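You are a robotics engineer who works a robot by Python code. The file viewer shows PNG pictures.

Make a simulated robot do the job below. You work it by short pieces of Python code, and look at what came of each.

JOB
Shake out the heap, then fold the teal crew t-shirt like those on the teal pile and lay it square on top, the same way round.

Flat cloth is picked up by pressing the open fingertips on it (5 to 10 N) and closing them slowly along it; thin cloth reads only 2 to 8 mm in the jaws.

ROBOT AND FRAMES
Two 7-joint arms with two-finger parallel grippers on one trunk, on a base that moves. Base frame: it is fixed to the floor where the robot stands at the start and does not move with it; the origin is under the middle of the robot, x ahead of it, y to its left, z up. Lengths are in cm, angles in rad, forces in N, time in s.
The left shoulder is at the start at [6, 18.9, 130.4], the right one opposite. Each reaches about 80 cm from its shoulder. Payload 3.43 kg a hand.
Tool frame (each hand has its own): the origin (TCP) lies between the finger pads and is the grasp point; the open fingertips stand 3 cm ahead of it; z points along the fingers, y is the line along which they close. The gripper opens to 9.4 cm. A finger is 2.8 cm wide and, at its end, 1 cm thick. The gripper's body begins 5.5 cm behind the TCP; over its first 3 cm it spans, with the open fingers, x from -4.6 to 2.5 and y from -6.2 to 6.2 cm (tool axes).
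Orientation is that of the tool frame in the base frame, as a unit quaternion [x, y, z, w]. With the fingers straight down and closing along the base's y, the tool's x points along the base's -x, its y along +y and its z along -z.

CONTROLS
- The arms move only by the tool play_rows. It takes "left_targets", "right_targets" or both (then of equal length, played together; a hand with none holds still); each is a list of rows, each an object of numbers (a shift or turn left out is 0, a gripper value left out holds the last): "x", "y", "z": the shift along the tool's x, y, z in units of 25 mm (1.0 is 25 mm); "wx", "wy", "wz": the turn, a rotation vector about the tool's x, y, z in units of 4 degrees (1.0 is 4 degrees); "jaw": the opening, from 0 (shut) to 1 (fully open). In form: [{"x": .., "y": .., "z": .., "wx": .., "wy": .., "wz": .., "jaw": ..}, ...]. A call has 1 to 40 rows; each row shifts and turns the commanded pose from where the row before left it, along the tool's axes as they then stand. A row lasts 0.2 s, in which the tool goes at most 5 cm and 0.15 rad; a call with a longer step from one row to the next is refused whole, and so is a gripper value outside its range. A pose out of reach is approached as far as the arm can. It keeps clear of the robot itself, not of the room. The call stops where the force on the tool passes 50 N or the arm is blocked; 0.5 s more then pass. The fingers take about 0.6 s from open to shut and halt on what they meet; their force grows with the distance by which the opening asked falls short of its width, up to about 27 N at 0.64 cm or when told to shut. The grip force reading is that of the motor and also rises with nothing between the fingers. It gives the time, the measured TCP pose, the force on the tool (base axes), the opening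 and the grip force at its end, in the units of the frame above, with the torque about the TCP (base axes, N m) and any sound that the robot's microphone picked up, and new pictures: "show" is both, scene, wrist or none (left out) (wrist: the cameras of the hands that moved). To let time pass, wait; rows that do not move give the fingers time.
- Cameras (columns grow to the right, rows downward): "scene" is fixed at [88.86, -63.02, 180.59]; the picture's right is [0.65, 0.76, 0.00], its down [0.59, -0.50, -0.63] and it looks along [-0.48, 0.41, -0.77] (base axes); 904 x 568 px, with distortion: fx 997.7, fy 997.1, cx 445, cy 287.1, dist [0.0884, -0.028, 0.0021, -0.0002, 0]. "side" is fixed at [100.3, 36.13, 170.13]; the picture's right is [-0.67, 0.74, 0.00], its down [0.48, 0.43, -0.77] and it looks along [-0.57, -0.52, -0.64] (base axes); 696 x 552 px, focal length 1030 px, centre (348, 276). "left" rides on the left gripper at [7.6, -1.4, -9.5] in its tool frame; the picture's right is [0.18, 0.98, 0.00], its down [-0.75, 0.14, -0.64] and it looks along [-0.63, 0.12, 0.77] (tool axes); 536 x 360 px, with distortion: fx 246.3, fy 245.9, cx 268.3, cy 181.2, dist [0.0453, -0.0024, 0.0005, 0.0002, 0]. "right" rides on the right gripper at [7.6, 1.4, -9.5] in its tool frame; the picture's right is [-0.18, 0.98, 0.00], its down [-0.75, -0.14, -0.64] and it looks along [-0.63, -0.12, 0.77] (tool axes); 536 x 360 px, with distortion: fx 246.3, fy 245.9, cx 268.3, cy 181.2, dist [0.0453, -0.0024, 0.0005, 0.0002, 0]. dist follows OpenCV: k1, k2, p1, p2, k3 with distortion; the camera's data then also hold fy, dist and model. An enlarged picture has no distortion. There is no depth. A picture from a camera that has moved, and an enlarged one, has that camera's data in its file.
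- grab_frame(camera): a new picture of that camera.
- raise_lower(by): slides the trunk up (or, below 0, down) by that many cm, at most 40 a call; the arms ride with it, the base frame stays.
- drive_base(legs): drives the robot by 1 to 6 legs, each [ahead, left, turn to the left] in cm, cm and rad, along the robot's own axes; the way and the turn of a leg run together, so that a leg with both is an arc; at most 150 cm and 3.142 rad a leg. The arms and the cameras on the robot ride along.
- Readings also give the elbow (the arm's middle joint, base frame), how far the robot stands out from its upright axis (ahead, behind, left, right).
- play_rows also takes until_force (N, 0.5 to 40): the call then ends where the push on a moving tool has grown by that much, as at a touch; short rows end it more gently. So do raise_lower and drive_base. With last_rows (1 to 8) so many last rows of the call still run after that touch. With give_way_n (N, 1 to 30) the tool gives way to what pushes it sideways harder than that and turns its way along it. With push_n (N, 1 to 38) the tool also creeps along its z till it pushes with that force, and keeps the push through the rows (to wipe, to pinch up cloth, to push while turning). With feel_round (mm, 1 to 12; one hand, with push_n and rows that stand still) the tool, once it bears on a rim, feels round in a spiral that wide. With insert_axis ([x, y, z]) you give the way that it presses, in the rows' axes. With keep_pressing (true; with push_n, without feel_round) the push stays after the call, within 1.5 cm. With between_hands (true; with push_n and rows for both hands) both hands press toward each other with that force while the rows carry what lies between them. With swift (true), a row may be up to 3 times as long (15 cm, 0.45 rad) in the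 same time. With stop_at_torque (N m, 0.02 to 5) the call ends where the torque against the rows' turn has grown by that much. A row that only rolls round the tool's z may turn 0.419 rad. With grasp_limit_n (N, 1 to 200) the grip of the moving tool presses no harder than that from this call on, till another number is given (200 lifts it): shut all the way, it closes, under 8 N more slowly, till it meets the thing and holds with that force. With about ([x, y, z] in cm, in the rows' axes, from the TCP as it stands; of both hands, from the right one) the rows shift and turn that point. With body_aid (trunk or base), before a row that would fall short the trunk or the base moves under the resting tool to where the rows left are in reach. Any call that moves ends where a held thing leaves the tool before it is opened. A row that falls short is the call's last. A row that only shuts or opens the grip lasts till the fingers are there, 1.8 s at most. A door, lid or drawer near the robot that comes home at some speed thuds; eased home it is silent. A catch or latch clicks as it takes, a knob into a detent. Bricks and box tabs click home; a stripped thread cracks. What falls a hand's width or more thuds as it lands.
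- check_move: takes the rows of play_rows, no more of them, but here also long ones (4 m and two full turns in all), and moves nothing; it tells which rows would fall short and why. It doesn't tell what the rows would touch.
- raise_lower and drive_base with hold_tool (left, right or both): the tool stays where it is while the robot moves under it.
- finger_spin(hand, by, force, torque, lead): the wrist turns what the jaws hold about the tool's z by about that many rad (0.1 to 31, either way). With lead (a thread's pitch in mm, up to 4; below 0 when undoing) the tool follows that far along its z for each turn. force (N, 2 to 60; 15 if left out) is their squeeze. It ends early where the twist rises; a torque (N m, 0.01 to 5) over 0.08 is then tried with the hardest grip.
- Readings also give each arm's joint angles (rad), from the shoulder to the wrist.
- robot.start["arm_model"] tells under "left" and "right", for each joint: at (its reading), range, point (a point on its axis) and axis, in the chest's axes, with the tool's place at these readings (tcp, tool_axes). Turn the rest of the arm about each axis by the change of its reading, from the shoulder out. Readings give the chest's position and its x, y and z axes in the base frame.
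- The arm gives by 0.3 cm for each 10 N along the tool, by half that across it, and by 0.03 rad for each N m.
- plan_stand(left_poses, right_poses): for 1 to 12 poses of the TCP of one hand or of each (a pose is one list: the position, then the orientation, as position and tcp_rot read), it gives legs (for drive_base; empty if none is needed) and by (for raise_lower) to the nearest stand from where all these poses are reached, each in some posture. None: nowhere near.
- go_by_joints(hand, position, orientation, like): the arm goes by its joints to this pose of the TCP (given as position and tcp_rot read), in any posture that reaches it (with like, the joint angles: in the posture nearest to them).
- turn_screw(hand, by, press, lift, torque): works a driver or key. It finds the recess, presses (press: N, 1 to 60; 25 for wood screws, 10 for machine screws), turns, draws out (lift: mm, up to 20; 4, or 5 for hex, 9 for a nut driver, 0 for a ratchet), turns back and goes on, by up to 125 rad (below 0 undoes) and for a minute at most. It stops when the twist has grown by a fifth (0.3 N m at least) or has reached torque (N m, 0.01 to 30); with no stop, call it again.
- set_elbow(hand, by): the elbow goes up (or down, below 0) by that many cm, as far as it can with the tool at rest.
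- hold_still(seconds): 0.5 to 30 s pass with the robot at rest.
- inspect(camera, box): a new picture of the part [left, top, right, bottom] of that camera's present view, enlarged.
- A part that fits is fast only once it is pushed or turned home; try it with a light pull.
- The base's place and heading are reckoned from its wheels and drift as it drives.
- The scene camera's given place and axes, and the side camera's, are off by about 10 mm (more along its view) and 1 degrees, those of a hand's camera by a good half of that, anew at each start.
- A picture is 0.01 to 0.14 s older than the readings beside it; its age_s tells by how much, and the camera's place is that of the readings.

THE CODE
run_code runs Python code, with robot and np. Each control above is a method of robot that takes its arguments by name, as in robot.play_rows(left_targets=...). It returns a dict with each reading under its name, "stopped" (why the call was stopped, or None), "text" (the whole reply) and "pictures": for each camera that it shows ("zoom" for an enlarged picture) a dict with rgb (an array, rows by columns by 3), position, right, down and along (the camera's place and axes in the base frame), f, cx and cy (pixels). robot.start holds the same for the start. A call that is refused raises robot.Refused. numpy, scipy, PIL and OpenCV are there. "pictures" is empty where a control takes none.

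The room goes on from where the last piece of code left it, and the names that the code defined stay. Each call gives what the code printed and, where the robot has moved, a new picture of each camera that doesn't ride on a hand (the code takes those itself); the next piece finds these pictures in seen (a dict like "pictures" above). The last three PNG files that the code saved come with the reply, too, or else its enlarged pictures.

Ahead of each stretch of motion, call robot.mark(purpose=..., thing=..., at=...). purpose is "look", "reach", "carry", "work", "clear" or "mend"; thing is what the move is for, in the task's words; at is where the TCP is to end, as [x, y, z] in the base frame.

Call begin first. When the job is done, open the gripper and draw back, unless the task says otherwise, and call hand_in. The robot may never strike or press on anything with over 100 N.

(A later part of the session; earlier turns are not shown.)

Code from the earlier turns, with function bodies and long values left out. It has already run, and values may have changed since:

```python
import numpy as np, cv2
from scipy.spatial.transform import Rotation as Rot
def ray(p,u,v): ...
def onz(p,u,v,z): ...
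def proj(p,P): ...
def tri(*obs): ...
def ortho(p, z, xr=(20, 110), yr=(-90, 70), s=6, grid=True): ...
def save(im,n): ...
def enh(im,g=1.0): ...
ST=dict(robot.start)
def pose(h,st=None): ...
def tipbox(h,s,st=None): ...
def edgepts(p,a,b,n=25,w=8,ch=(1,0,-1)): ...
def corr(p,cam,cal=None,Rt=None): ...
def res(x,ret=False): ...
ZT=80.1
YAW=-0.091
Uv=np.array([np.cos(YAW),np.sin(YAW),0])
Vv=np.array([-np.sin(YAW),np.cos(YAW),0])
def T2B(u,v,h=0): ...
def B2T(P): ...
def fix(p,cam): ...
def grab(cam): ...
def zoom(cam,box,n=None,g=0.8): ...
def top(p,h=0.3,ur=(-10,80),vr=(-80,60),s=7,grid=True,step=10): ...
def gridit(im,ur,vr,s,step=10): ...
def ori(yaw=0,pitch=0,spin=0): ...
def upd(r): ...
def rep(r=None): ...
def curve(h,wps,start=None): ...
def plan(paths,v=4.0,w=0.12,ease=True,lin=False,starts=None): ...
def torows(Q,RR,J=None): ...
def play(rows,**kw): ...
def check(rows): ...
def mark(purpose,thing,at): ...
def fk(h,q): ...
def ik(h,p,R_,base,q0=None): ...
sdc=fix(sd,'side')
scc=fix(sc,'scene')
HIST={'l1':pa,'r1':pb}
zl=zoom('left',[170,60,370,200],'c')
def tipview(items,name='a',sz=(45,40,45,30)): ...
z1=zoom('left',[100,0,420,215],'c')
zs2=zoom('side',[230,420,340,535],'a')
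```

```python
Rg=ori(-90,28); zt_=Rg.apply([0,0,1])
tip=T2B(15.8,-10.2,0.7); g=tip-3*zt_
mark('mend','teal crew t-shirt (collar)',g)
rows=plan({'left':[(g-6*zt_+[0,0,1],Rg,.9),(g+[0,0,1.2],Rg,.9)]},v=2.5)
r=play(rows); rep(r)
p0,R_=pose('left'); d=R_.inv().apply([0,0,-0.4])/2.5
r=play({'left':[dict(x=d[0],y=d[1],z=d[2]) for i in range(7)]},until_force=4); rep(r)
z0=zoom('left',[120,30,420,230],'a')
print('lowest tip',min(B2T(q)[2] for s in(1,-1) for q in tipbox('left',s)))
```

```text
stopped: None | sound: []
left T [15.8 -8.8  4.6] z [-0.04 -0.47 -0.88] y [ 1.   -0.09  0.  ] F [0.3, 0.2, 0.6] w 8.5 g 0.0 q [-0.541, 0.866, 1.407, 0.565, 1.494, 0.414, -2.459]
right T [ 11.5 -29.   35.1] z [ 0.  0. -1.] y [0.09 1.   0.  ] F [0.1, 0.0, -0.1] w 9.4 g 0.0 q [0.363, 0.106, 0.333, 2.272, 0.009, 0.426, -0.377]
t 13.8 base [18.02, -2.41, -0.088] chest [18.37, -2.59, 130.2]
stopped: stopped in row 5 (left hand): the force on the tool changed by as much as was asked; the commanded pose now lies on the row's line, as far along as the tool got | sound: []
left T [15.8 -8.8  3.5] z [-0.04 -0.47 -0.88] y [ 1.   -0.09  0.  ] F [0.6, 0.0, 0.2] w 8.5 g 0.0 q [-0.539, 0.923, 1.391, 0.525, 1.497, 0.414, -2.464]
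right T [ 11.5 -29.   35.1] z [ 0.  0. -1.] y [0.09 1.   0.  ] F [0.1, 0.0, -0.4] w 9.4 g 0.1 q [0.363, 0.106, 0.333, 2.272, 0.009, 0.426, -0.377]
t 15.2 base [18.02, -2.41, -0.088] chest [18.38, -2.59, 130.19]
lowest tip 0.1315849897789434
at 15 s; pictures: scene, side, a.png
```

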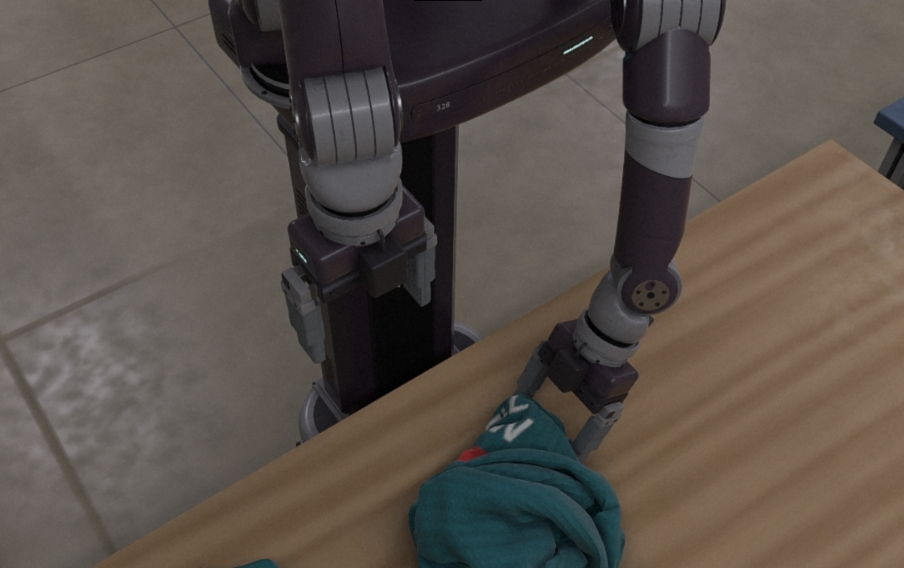

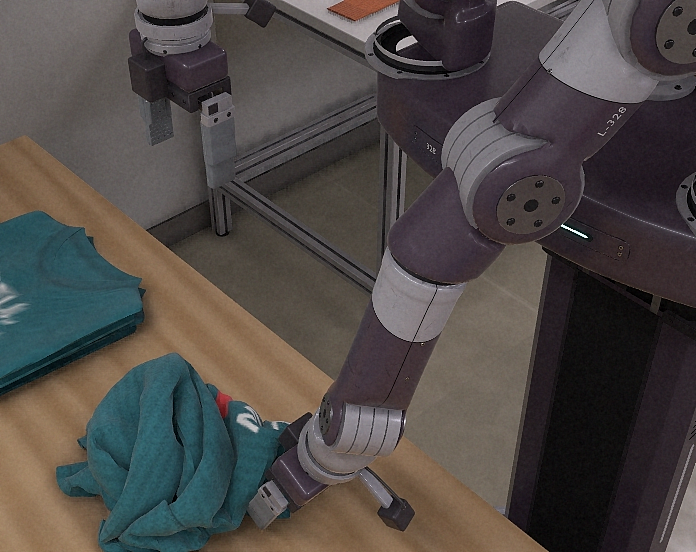

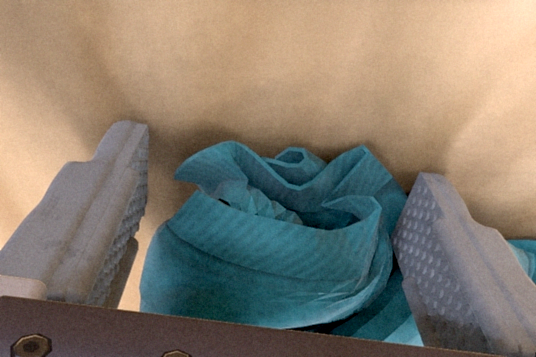

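```python
r=play({'left':[{'jaw':float(j)} for j in list(np.linspace(.8,0,9))+[0]]},push_n=4); rep(r)
z0=zoom('left',[120,30,420,230],'a')
```

```text
stopped: None | sound: []
left T [15.8 -8.8  3.4] z [-0.04 -0.47 -0.88] y [ 1.   -0.09  0.  ] F [0.6, 0.2, 3.4] w 0.9 g 26.9 q [-0.541, 0.927, 1.388, 0.524, 1.491, 0.414, -2.461]
right T [ 11.5 -29.   35.1] z [ 0.  0. -1.] y [0.09 1.   0.  ] F [0.1, 0.1, -0.1] w 9.4 g 0.1 q [0.363, 0.106, 0.333, 2.272, 0.009, 0.426, -0.375]
t 19.9 base [18.02, -2.41, -0.088] chest [18.34, -2.57, 130.19]
at 20 s; pictures: scene, side, a.png
```

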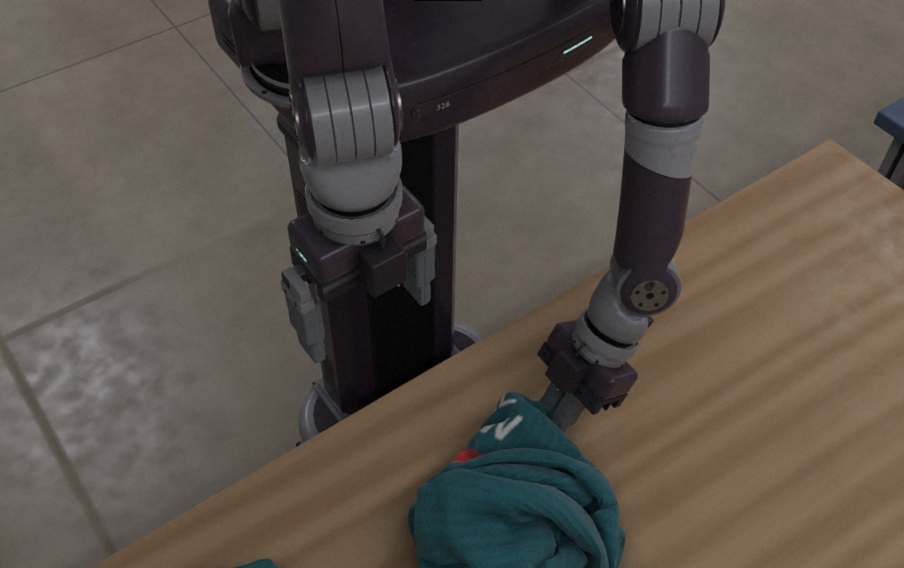

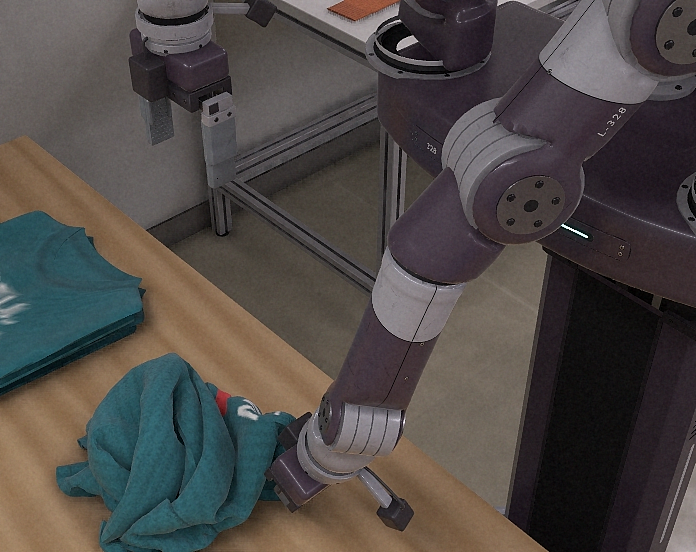

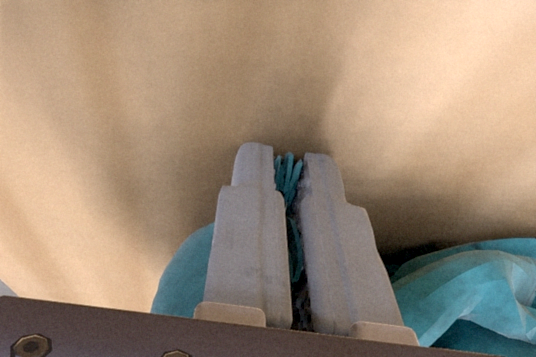

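```python
top1=T2B(27,0,80)
mark('work','shake out the heap',top1)
rows=plan({'left':[(T2B(19,-7,28),ori(-60,32)),(top1,ori(-10,65))]},v=4)
print(len(rows['left']),check(rows))
```

```text
21 left hand would fall short: row 14 (row 14: the arm can't take that pose from this posture; short by 2.9 cm and 0.052 rad; another posture of the arm reaches the last pose; with body_aid the robot looks for a place from which the rows are in reach)
at 20 s; pictures: scene, side
```

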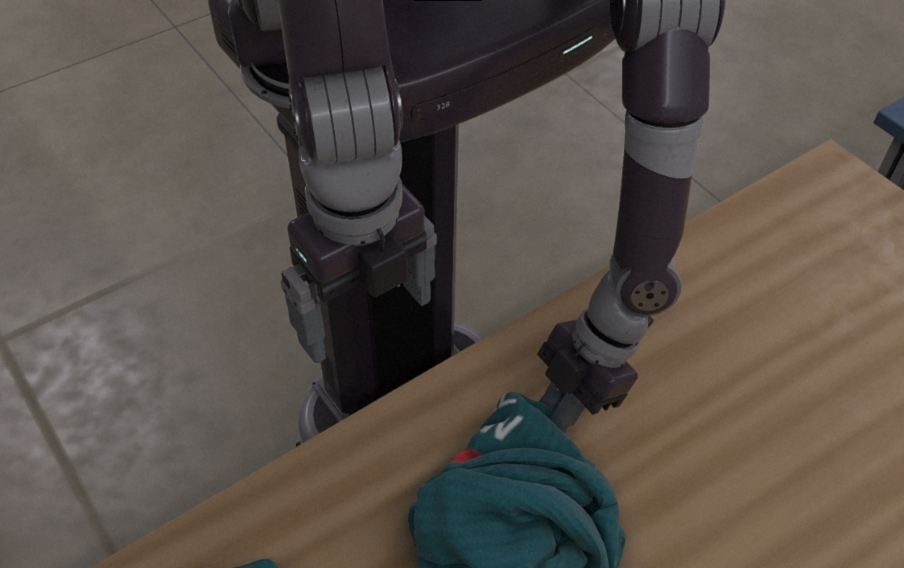

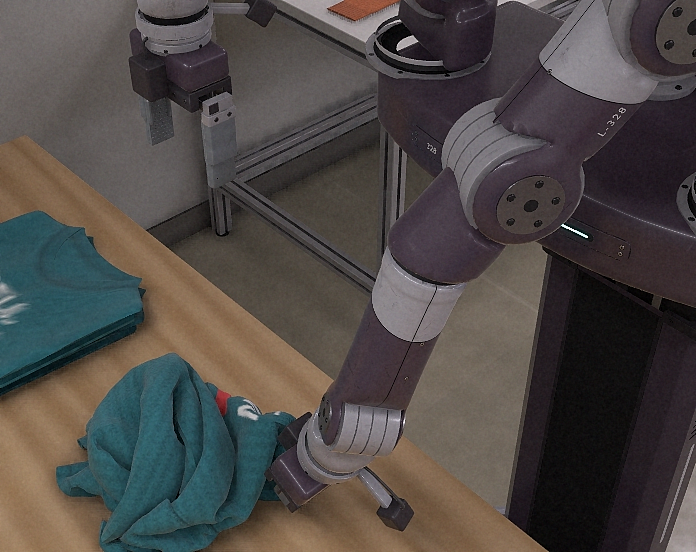

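```python
def basenow():
    c=ST['chest position']; b=B2T(c); return (b[0],b[1],np.degrees(ST['robot x, y, heading'][2]-YAW),c[2])
def simrows(h,rows,base=None,q=None,start=None,every=2):
    base=base or basenow(); q=np.array(q if q is not None else ST[h+'_joint angles']); p,R_=start or pose(h)
    for i,r in enumerate(rows):
        p=p+R_.apply([r.get(k,0)*2.5 for k in'xyz']); R_=R_*Rot.from_rotvec(np.radians(4)*np.array([r.get('w'+k,0) for k in'xyz']))
        q,e=ik(h,p,R_,base,q)
        if i%every==0 or i==len(rows)-1: print(i,B2T(p).round(0),q.round(2),round(e,2))
    return q,(p,R_)
for wps in ([(T2B(20,-7,25),ori(-50,15)),(T2B(26,-3,55),ori(-25,40)),(T2B(29,0,80),ori(-20,75))],):
    rows=plan({'left':wps},v=4); print(len(rows['left']),check(rows)); simrows('left',rows['left'])
```

```text
22 every row is in reach
0 [16. -9.  5.] [-0.55  0.87  1.39  0.57  1.49  0.39 -2.42] 0.0
2 [17. -8. 11.] [-0.57  0.59  1.35  0.88  1.51  0.29 -2.21] 0.0
4 [19. -8. 18.] [-0.6   0.48  1.03  1.33  1.44  0.17 -1.91] 0.0
6 [20. -7. 25.] [-0.62  0.73  0.15  1.96  0.91  0.08 -1.16] 0.0
8 [22. -6. 32.] [-0.59  0.62 -0.06  2.16  0.7   0.07 -0.86] 0.0
10 [23. -5. 40.] [-0.56  0.47 -0.18  2.24  0.17  0.13 -0.26] 0.0
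12 [25. -4. 48.] [-0.54  0.33 -0.25  2.23 -0.06  0.23  0.04] 0.0
14 [26. -3. 56.] [-0.52  0.24 -0.32  2.18 -0.17  0.34  0.22] 0.0
16 [27. -2. 64.] [-0.5   0.15 -0.38  2.14 -0.23  0.33  0.27] 0.0
18 [28. -1. 71.] [-0.48  0.11 -0.42  2.07 -0.29  0.31  0.32] 0.0
20 [29. -0. 79.] [-0.46  0.08 -0.42  1.96 -0.36  0.28  0.37] 0.0
21 [29. -0. 80.] [-0.45  0.07 -0.42  1.93 -0.37  0.27  0.39] 0.0
at 20 s; pictures: scene, side
```

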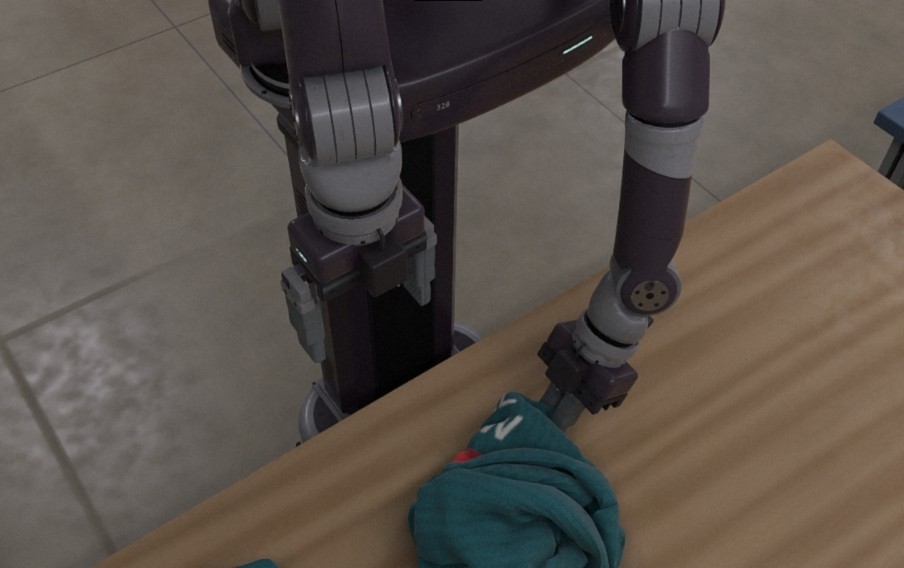

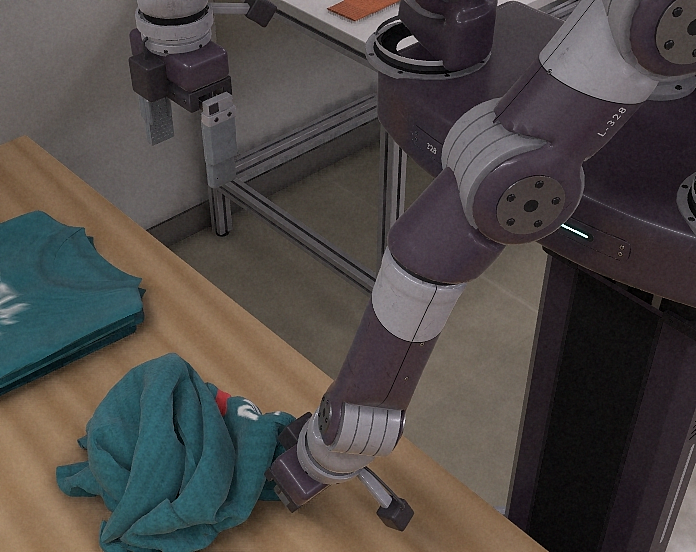

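```python
wps=[(T2B(20,-7,25),ori(-50,10)),(T2B(25,-3,55),ori(-25,33)),(T2B(27,0,80),ori(-20,68))]
rows=plan({'left':wps},v=4); c=check(rows); print(c)
if 'every row' in c:
    mark('work','shake out the heap',wps[-1][0])
    r=play(rows); rep(r)
    save(cv2.resize(enh(grab('right')['rgb'],.8),None,fx=1.5,fy=1.5,interpolation=cv2.INTER_CUBIC),'a')
```

```text
every row is in reach
stopped: None | sound: []
left T [27.1 -0.  79.8] z [ 0.84 -0.4  -0.38] y [ 0.43  0.9  -0.  ] F [0.8, 0.1, -1.8] w 0.86 g 26.5 q [-0.478, 0.07, -0.463, 1.883, -0.257, 0.482, 0.279]
right T [ 11.5 -29.   35.1] z [ 0.  0. -1.] y [0.09 1.   0.  ] F [0.1, 0.0, -0.3] w 9.4 g 0.1 q [0.363, 0.106, 0.333, 2.272, 0.009, 0.426, -0.375]
t 25.2 base [18.02, -2.41, -0.088] chest [18.32, -2.54, 130.19]
at 26 s; pictures: scene, side, a.png
```

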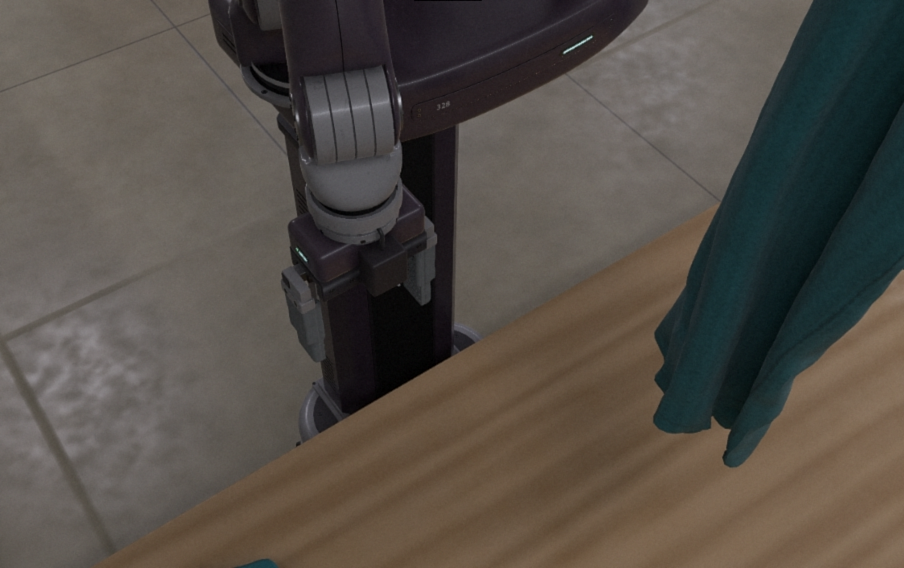

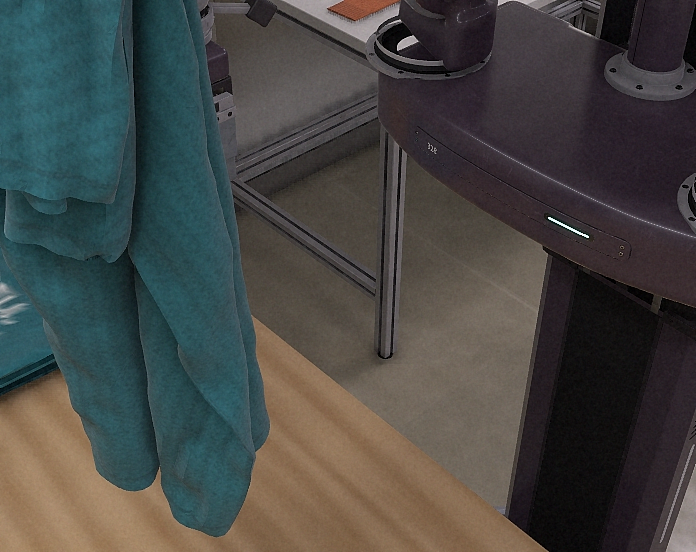

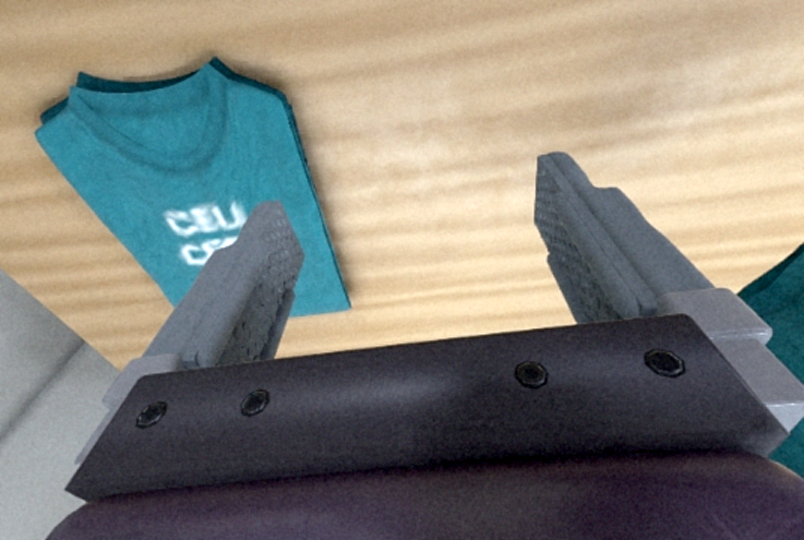

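```python
def shifts(h,ds):
    p,R_=pose(h); out=[]
    for d in ds:
        b=d[0]*Uv+d[1]*Vv+np.array([0,0,d[2]]); t=R_.inv().apply(b)/2.5; out.append(dict(x=float(t[0]),y=float(t[1]),z=float(t[2])))
    return out
Z=(0,0,0)
ds=[(4,0,5),Z,(-2,0,-10),Z,(6,0,10),Z,(-2,0,-10),Z,(6,0,9),Z,(0,0,-6),Z]
rows={'left':shifts('left',ds)}; c=check(rows); print(c)
if 'every row' in c:
    mark('work','shake out the heap',T2B(39,0,78))
    r=play(rows,swift=True); rep(r)
```

```text
every row is in reach
stopped: None | sound: []
left T [39.1  0.  77.8] z [ 0.84 -0.4  -0.38] y [ 0.43  0.9  -0.  ] F [0.5, -0.1, -1.6] w 0.86 g 27.0 q [-0.323, 0.356, -0.354, 1.522, 0.063, 0.431, -0.068]
right T [ 11.5 -29.   35.1] z [ 0.  0. -1.] y [0.09 1.   0.  ] F [0.1, 0.3, 0.0] w 9.4 g 0.1 q [0.363, 0.106, 0.333, 2.272, 0.009, 0.426, -0.377]
t 32.0 base [18.02, -2.41, -0.088] chest [18.4, -2.56, 130.19]
at 32 s; pictures: scene, side
```

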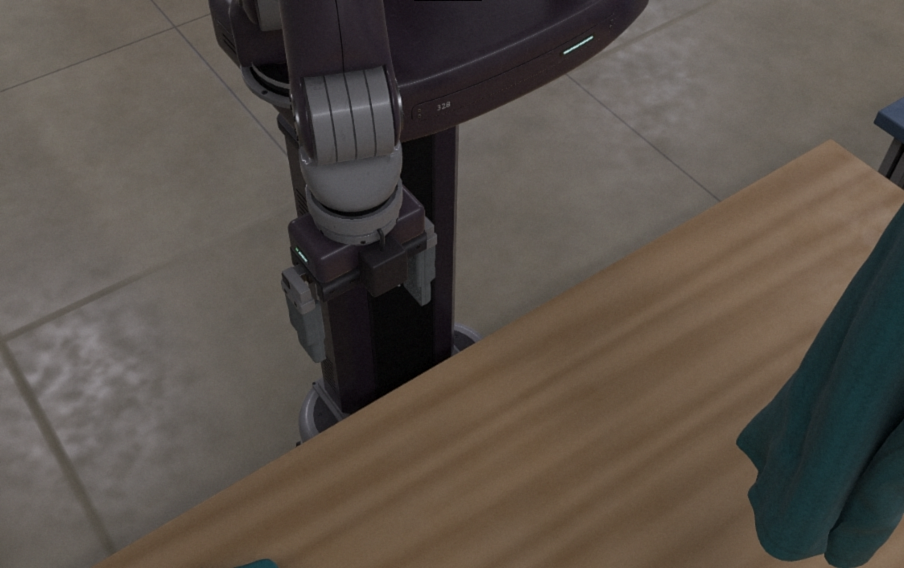

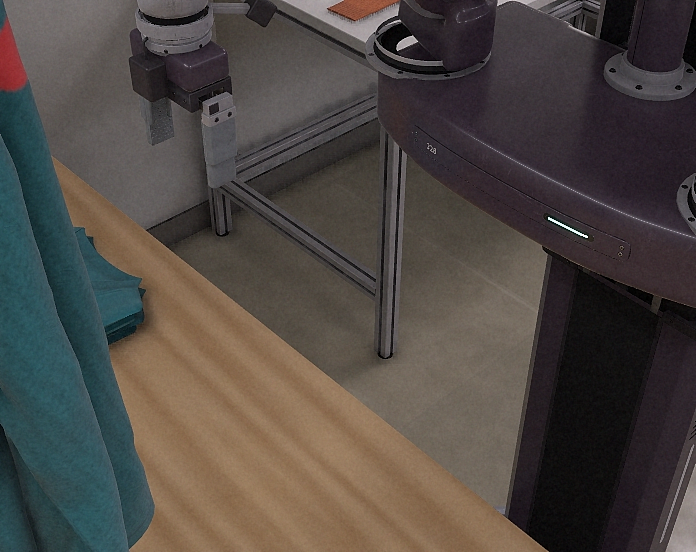

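```python
save(cv2.resize(enh(grab('left')['rgb'],.8),None,fx=1.5,fy=1.5,interpolation=cv2.INTER_CUBIC),'a')
wps=[(T2B(38,0,66),ori(-20,55)),(T2B(17,-6,44),ori(-20,20))]
rows=plan({'left':wps},v=3.5); c=check(rows); print(c)
if 'every row' in c:
    mark('work','shake out the heap',wps[-1][0])
    r=play(rows); rep(r)
```

```text
every row is in reach
stopped: None | sound: []
left T [16.9 -6.  44.1] z [ 0.31 -0.14 -0.94] y [0.43 0.9  0.  ] F [0.5, -0.1, -1.2] w 0.86 g 26.9 q [-0.75, 0.222, -0.002, 2.149, -0.298, 0.471, 0.648]
right T [ 11.5 -29.   35.1] z [ 0.  0. -1.] y [0.09 1.   0.  ] F [0.0, 0.0, -0.1] w 9.4 g 0.0 q [0.363, 0.106, 0.333, 2.272, 0.009, 0.426, -0.375]
t 39.1 base [18.02, -2.41, -0.088] chest [18.32, -2.59, 130.19]
at 39 s; pictures: scene, side, a.png
```

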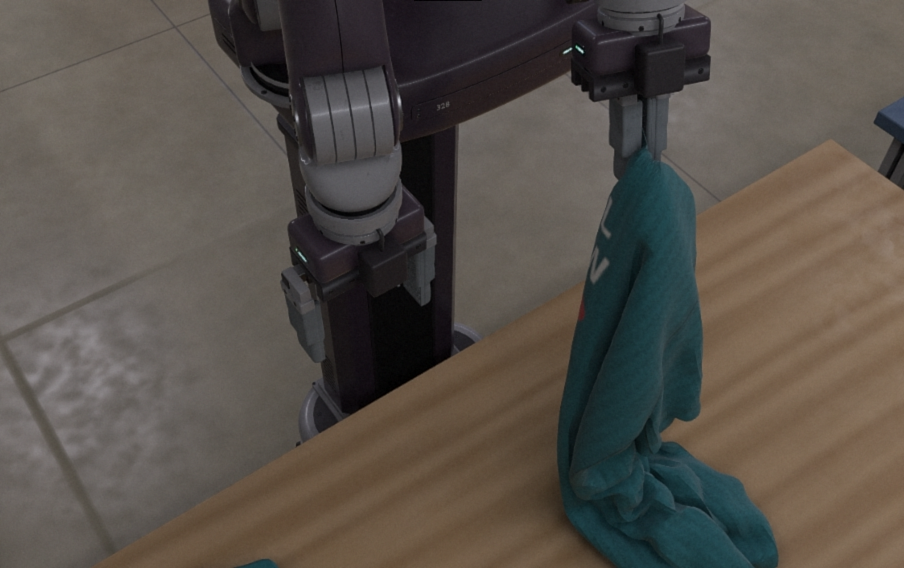

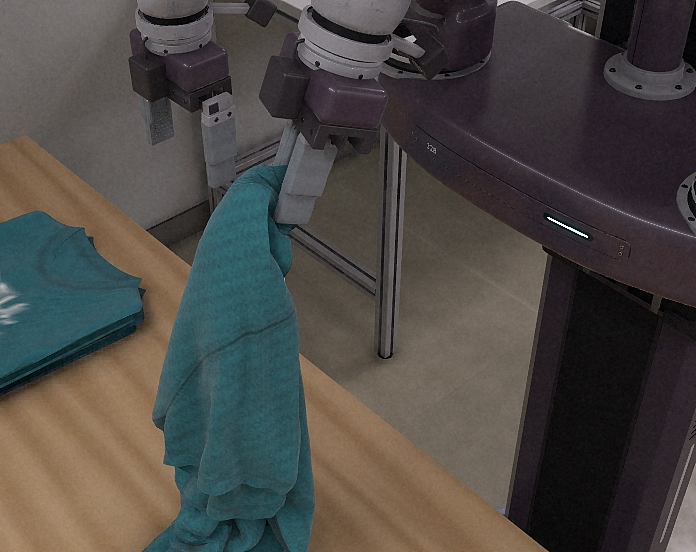

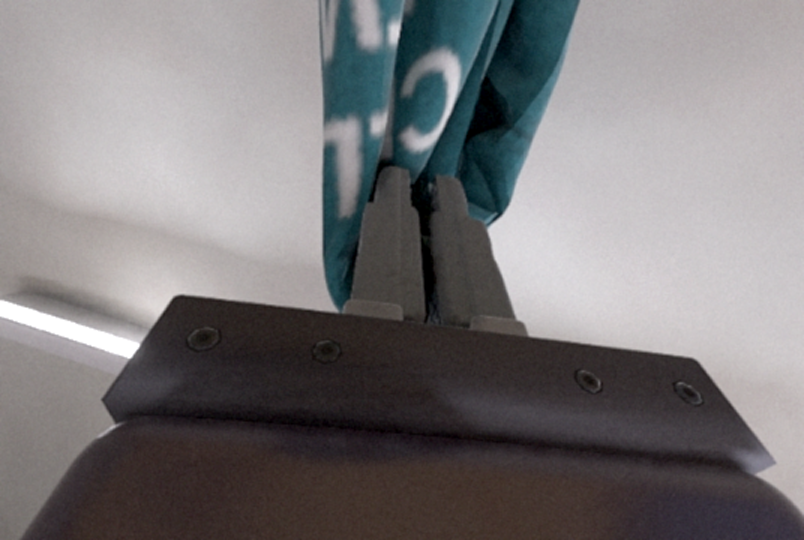

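```python
A=zoom('scene',[540,130,730,350]); B=zoom('scene',[540,320,790,568]); C=zoom('side',[130,150,340,380]); D=zoom('side',[130,330,340,552])
save(enh(np.vstack([A['rgb'],B['rgb']]),.7),'a'); save(enh(np.vstack([C['rgb'],D['rgb']]),.7),'b')
save(cv2.resize(enh(np.vstack([grab('left')['rgb'],grab('right')['rgb']]),.8),None,fx=1.5,fy=1.5,interpolation=cv2.INTER_CUBIC),'c')
```

```text
at 42 s; pictures: a.png, b.png, c.png
```

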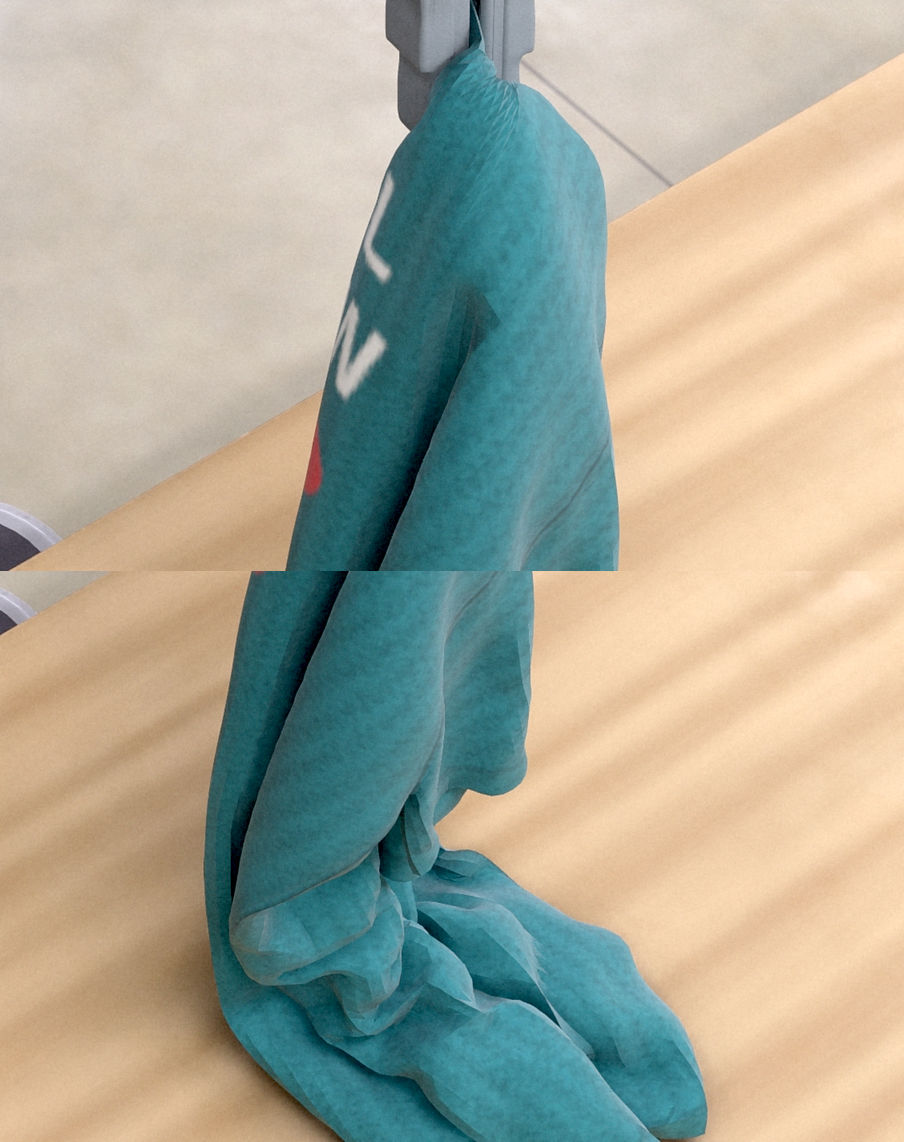

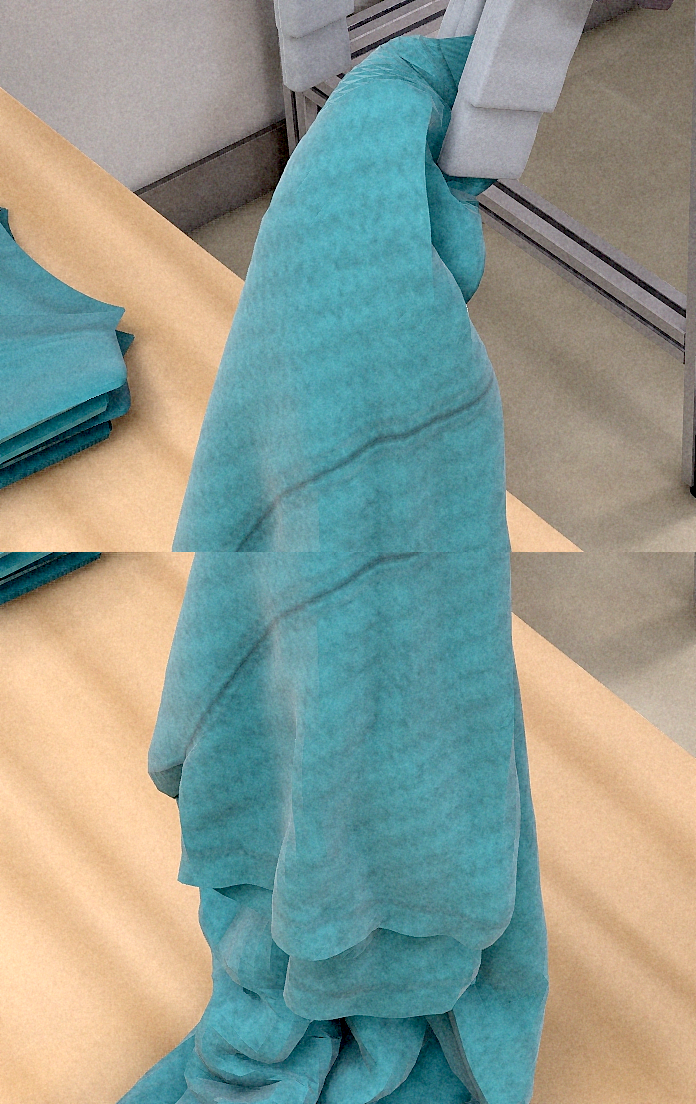

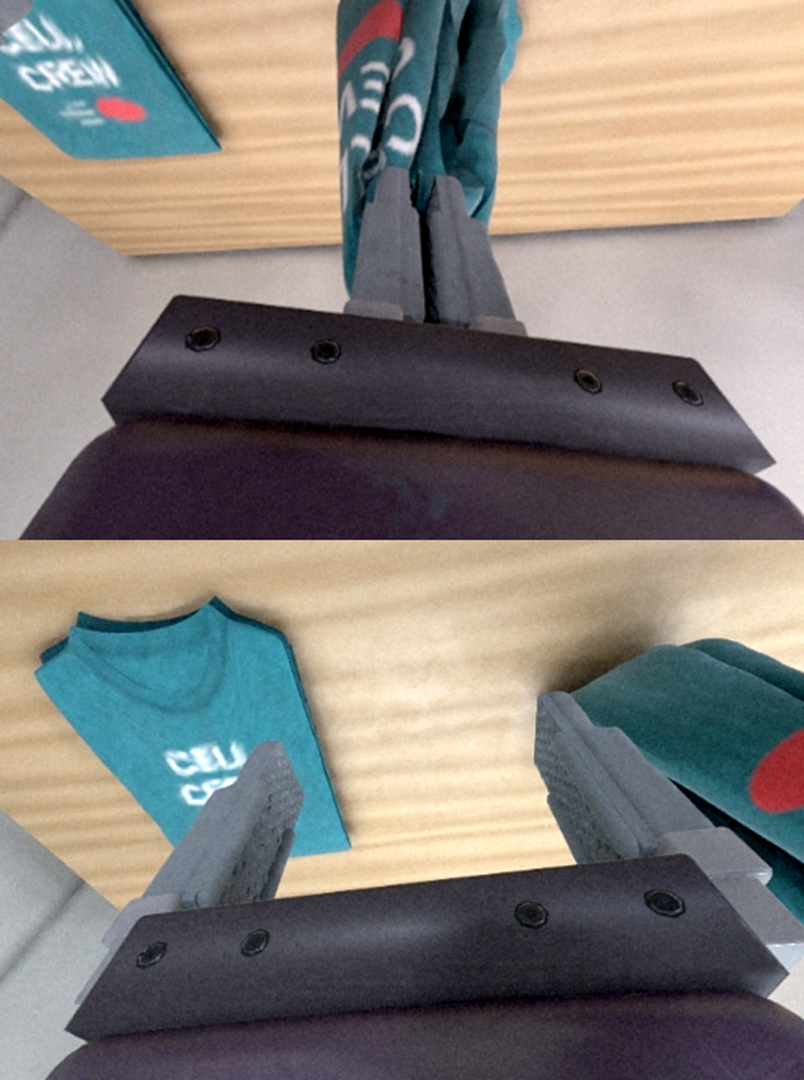

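```python
def epi(pa,u,v,pb,hs):
    return [(h,B2T(onz(pa,u,v,ZT+h)).round(1)[:2].tolist(),proj(pb,onz(pa,u,v,ZT+h)).round(0).tolist()) for h in hs]
for uv in((492,380),(432,250),(428,130),(378,440),(280,497)):
    print(uv,epi(C,*uv,A,range(24,44,3)))
for uv in((505,380),(310,408),(180,330),(165,235)):
    print('D',uv,epi(D,*uv,B,range(6,24,3)))
PL=grab('left'); HIST['l3']=PL
zL=zoom('left',[200,0,380,170],'a',.6)
```

```text
(492, 380) [(24, [12.0, -12.0], [170.0, 434.0]), (27, [14.2, -9.4], [267.0, 388.0]), (30, [16.3, -6.8], [370.0, 339.0]), (33, [18.4, -4.2], [479.0, 288.0]), (36, [20.5, -1.6], [594.0, 234.0]), (39, [22.7, 1.0], [716.0, 177.0]), (42, [24.8, 3.5], [846.0, 116.0])]
(432, 250) [(24, [8.6, -20.0], [-59.0, 471.0]), (27, [10.9, -17.0], [44.0, 423.0]), (30, [13.1, -14.0], [153.0, 374.0]), (33, [15.4, -11.1], [269.0, 321.0]), (36, [17.7, -8.1], [390.0, 266.0]), (39, [20.0, -5.2], [519.0, 207.0]), (42, [22.3, -2.2], [656.0, 144.0])]
(428, 130) [(24, [3.2, -26.7], [-292.0, 460.0]), (27, [5.8, -23.5], [-184.0, 414.0]), (30, [8.3, -20.2], [-70.0, 364.0]), (33, [10.8, -16.9], [50.0, 312.0]), (36, [13.4, -13.7], [177.0, 257.0]), (39, [15.9, -10.4], [312.0, 198.0]), (42, [18.4, -7.1], [455.0, 137.0])]
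(378, 440) [(24, [17.6, -12.3], [257.0, 536.0]), (27, [19.4, -9.7], [356.0, 486.0]), (30, [21.3, -7.1], [460.0, 434.0]), (33, [23.2, -4.5], [570.0, 379.0]), (36, [25.1, -1.9], [686.0, 321.0]), (39, [26.9, 0.7], [809.0, 260.0]), (42, [28.8, 3.3], [939.0, 195.0])]
(280, 497) [(24, [22.2, -12.3], [341.0, 624.0]), (27, [23.9, -9.7], [440.0, 572.0]), (30, [25.6, -7.1], [545.0, 516.0]), (33, [27.2, -4.5], [656.0, 458.0]), (36, [28.9, -1.9], [772.0, 396.0]), (39, [30.5, 0.7], [895.0, 331.0]), (42, [32.2, 3.3], [1025.0, 262.0])]
D (505, 380) [(6, [16.3, -7.1], [246.0, 195.0]), (9, [17.9, -5.3], [304.0, 163.0]), (12, [19.4, -3.4], [365.0, 130.0]), (15, [20.9, -1.6], [429.0, 96.0]), (18, [22.4, 0.3], [496.0, 59.0]), (21, [23.9, 2.2], [566.0, 21.0])]
D (310, 408) [(6, [23.1, -11.4], [269.0, 344.0]), (9, [24.4, -9.4], [330.0, 309.0]), (12, [25.6, -7.3], [393.0, 272.0]), (15, [26.9, -5.3], [459.0, 234.0]), (18, [28.2, -3.3], [529.0, 193.0]), (21, [29.4, -1.3], [601.0, 151.0])]
D (180, 330) [(6, [24.6, -18.2], [172.0, 450.0]), (9, [25.9, -16.0], [236.0, 412.0]), (12, [27.1, -13.7], [303.0, 372.0]), (15, [28.3, -11.4], [373.0, 331.0]), (18, [29.5, -9.2], [446.0, 288.0]), (21, [30.7, -6.9], [522.0, 242.0])]
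D (165, 235) [(6, [22.1, -23.0], [51.0, 463.0]), (9, [23.4, -20.5], [117.0, 425.0]), (12, [24.7, -18.1], [186.0, 385.0]), (15, [26.0, -15.7], [258.0, 343.0]), (18, [27.3, -13.3], [333.0, 300.0]), (21, [28.6, -10.8], [412.0, 254.0])]
at 42 s; pictures: a.png
```

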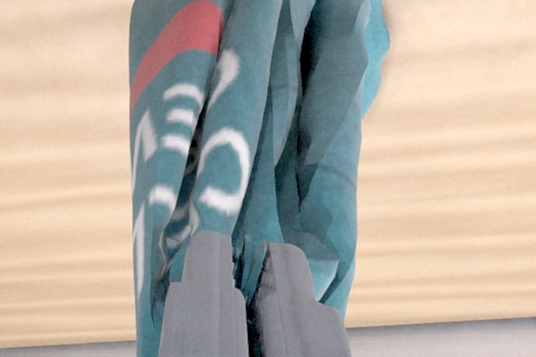

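```python
wl=[(T2B(28,1,46),ori(-20,14,140))]
wr=[(T2B(21,-21,35),ori(68,68))]
rows=plan({'left':wl,'right':wr},v=4,w=.13); print(len(rows['left']),check(rows))
simrows('left',rows['left'],every=5); simrows('right',rows['right'],every=3)
```

```text
21 right hand would fall short: row 17, 18, 19, 20 (row 17: joint 6 at its end (1 is at the shoulder); short by 0.4 cm and 0.052 rad; another posture of the arm reaches the last pose; with body_aid the robot looks for a place from which the rows are in reach)
0 [17. -6. 44.] [-0.75  0.23 -0.    2.14 -0.29  0.47  0.68] 0.0
5 [20. -4. 45.] [-0.66  0.26 -0.01  2.07 -0.25  0.53  1.16] 0.0
10 [23. -2. 45.] [-0.57  0.31 -0.03  1.99 -0.17  0.6   1.64] 0.0
15 [26. -1. 46.] [-0.48  0.37 -0.05  1.89 -0.09  0.67  2.11] 0.0
20 [28.  1. 46.] [-0.4   0.42 -0.06  1.82 -0.02  0.73  2.51] 0.0
0 [ 12. -29.  35.] [ 0.38  0.11  0.34  2.27  0.06  0.41 -0.46] 0.0
3 [ 13. -28.  35.] [ 0.44  0.    0.5   2.21  0.53  0.38 -1.1 ] 0.0
6 [ 15. -26.  35.] [ 0.52 -0.12  0.74  2.07  0.9   0.5  -1.67] 0.0
9 [ 16. -25.  35.] [ 0.59 -0.15  0.91  1.95  1.09  0.67 -2.05] 0.0
12 [ 17. -24.  35.] [ 0.63 -0.1   1.01  1.82  1.18  0.86 -2.33] 0.0
15 [ 19. -23.  35.] [ 0.63  0.74 -0.21  2.48  1.4   0.93 -2.83] 0.84
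18 [ 20. -21.  35.] [ 0.55  0.77 -0.21  2.44  1.41  0.93 -2.94] 4.41
20 [ 21. -21.  35.] [ 0.52  0.78 -0.21  2.41  1.4   0.93 -2.97] 5.79
at 42 s; pictures: scene, side
```

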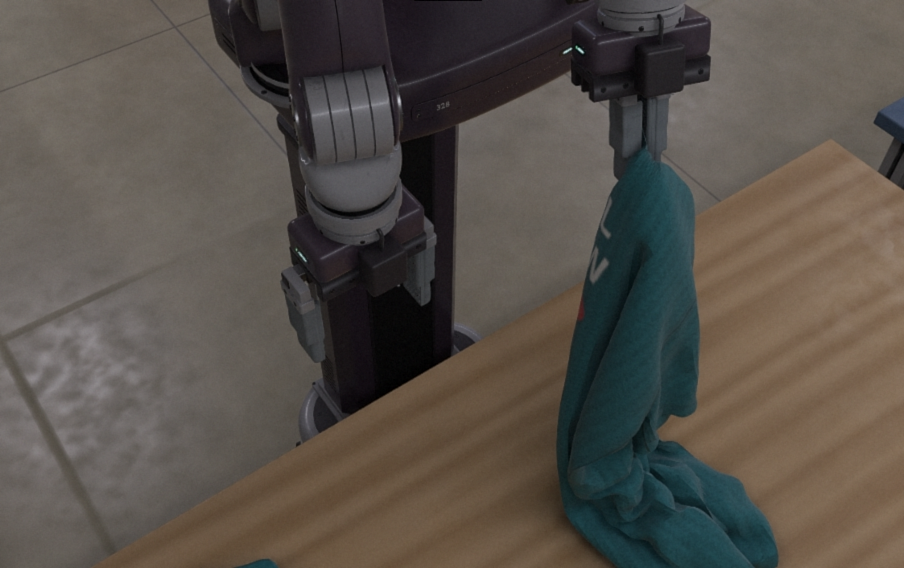

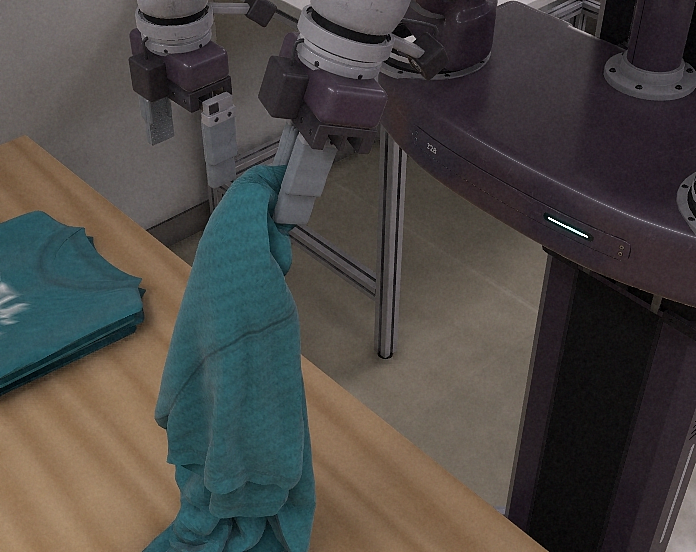

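```python
wl=[(T2B(21,-3,45),ori(-20,18,50)),(T2B(28,1,46),ori(-20,14,140))]
wr=[(T2B(21,-32,35),ori(-18,42)),(T2B(22,-20,35),ori(62,66))]
rows=plan({'left':wl,'right':wr},v=4,w=.13); c=check(rows); print(len(rows['left']),c)
simrows('right',rows['right'],every=2)
if 'every row' in c:
    mark('reach','teal crew t-shirt (shoulder)',wr[-1][0])
    r=play(rows); rep(r)
    save(cv2.resize(enh(np.vstack([grab('left')['rgb'],grab('right')['rgb']]),.7),None,fx=1.5,fy=1.5,interpolation=cv2.INTER_CUBIC),'c')
```

```text
21 right hand would fall short: row 6, 17, 18, 19, 20 (row 6: joint 2 at its end (1 is at the shoulder); short by 0.5 cm and 0.052 rad; another posture of the arm reaches the last pose; with body_aid the robot looks for a place from which the rows are in reach)
0 [ 12. -29.  35.] [ 0.38  0.11  0.34  2.27  0.04  0.39 -0.4 ] 0.0
2 [ 15. -31.  35.] [ 0.41  0.07  0.43  2.23  0.26  0.19 -0.56] 0.0
4 [ 19. -32.  35.] [ 0.41 -0.28  0.99  1.91  0.7   0.11 -0.9 ] 0.0
6 [ 21. -32.  35.] [ 0.4  -0.28  1.05  1.95  2.83  0.23 -2.94] 0.22
8 [ 21. -32.  35.] [ 0.47 -0.23  1.04  1.99  2.63  0.46 -2.87] 0.0
10 [ 22. -31.  35.] [ 0.59 -0.1   0.96  2.    2.23  0.64 -2.76] 0.0
12 [ 22. -30.  35.] [ 0.66  0.01  0.92  1.96  1.94  0.79 -2.74] 0.0
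14 [ 22. -28.  35.] [ 0.69  0.1   0.89  1.9   1.73  0.92 -2.75] 0.0
16 [ 22. -25.  35.] [ 0.63  0.07  0.95  1.81  1.57  0.93 -2.71] 1.9
18 [ 22. -22.  35.] [ 0.55  0.76 -0.21  2.44  1.56  0.93 -2.95] 3.69
20 [ 22. -20.  35.] [ 0.49  0.77 -0.21  2.43  1.51  0.93 -2.97] 4.57
at 42 s; pictures: scene, side
```

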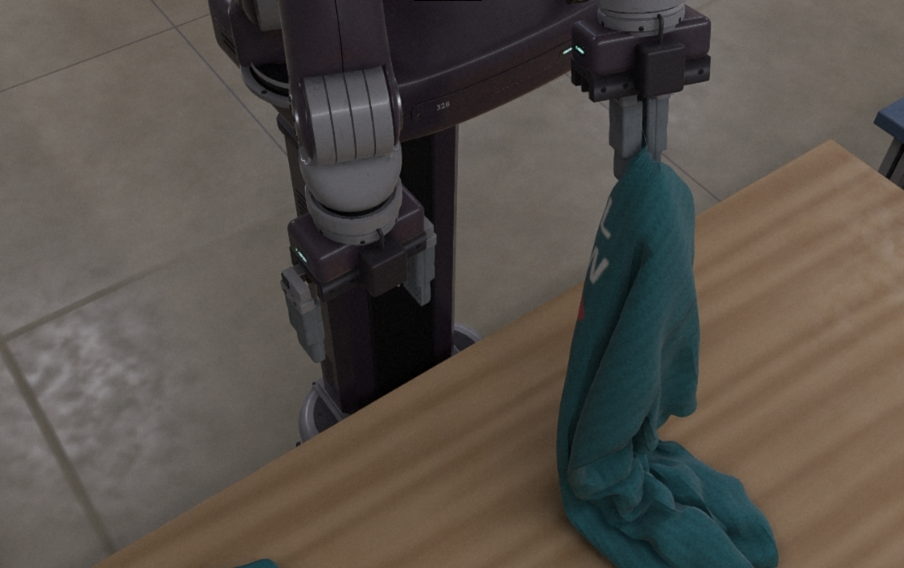

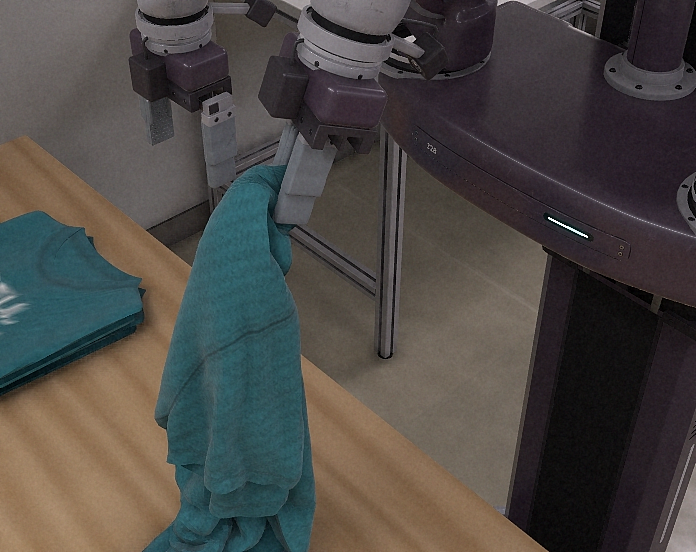

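```python
wl=[(T2B(30,0,46),ori(-20,15,130))]
wr=[(T2B(20,-18,36),ori(45,52))]
rows=plan({'left':wl,'right':wr},v=4,w=.13); c=check(rows); print(len(rows['left']),c)
simrows('right',rows['right'],every=4)
if 'every row' in c:
    mark('reach','teal crew t-shirt (shoulder)',wr[-1][0])
    r=play(rows); rep(r)
    save(cv2.resize(enh(np.vstack([grab('left')['rgb'],grab('right')['rgb']]),.7),None,fx=1.5,fy=1.5,interpolation=cv2.INTER_CUBIC),'c')
```

```text
19 every row is in reach
0 [ 12. -29.  35.] [ 0.37  0.11  0.34  2.27  0.05  0.41 -0.43] 0.0
4 [ 14. -26.  35.] [ 0.38 -0.05  0.54  2.22  0.56  0.33 -1.08] 0.0
8 [ 15. -24.  36.] [ 0.4  -0.28  0.89  2.06  1.05  0.42 -1.71] 0.0
12 [ 17. -21.  36.] [ 0.42 -0.28  0.98  2.02  1.45  0.56 -2.28] 0.0
16 [ 19. -19.  36.] [ 0.43 -0.27  1.13  1.91  1.6   0.77 -2.59] 0.0
18 [ 20. -18.  36.] [ 0.43 -0.26  1.17  1.86  1.62  0.83 -2.66] 0.0
stopped: None | sound: []
left T [30.1  0.  46. ] z [ 0.24 -0.11 -0.97] y [-0.94 -0.27 -0.2 ] F [-0.1, 0.0, -1.1] w 0.78 g 25.5 q [-0.405, 0.456, -0.047, 1.733, -0.026, 0.733, 2.34]
right T [ 19.9 -17.9  36. ] z [ 0.6   0.5  -0.62] y [-0.64  0.77 -0.  ] F [0.2, -0.6, 0.9] w 9.4 g 0.1 q [0.419, -0.169, 1.04, 1.955, 1.674, 0.833, -2.744]
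t 46.4 base [18.02, -2.41, -0.088] chest [18.38, -2.56, 130.24]
at 47 s; pictures: scene, side, c.png
```

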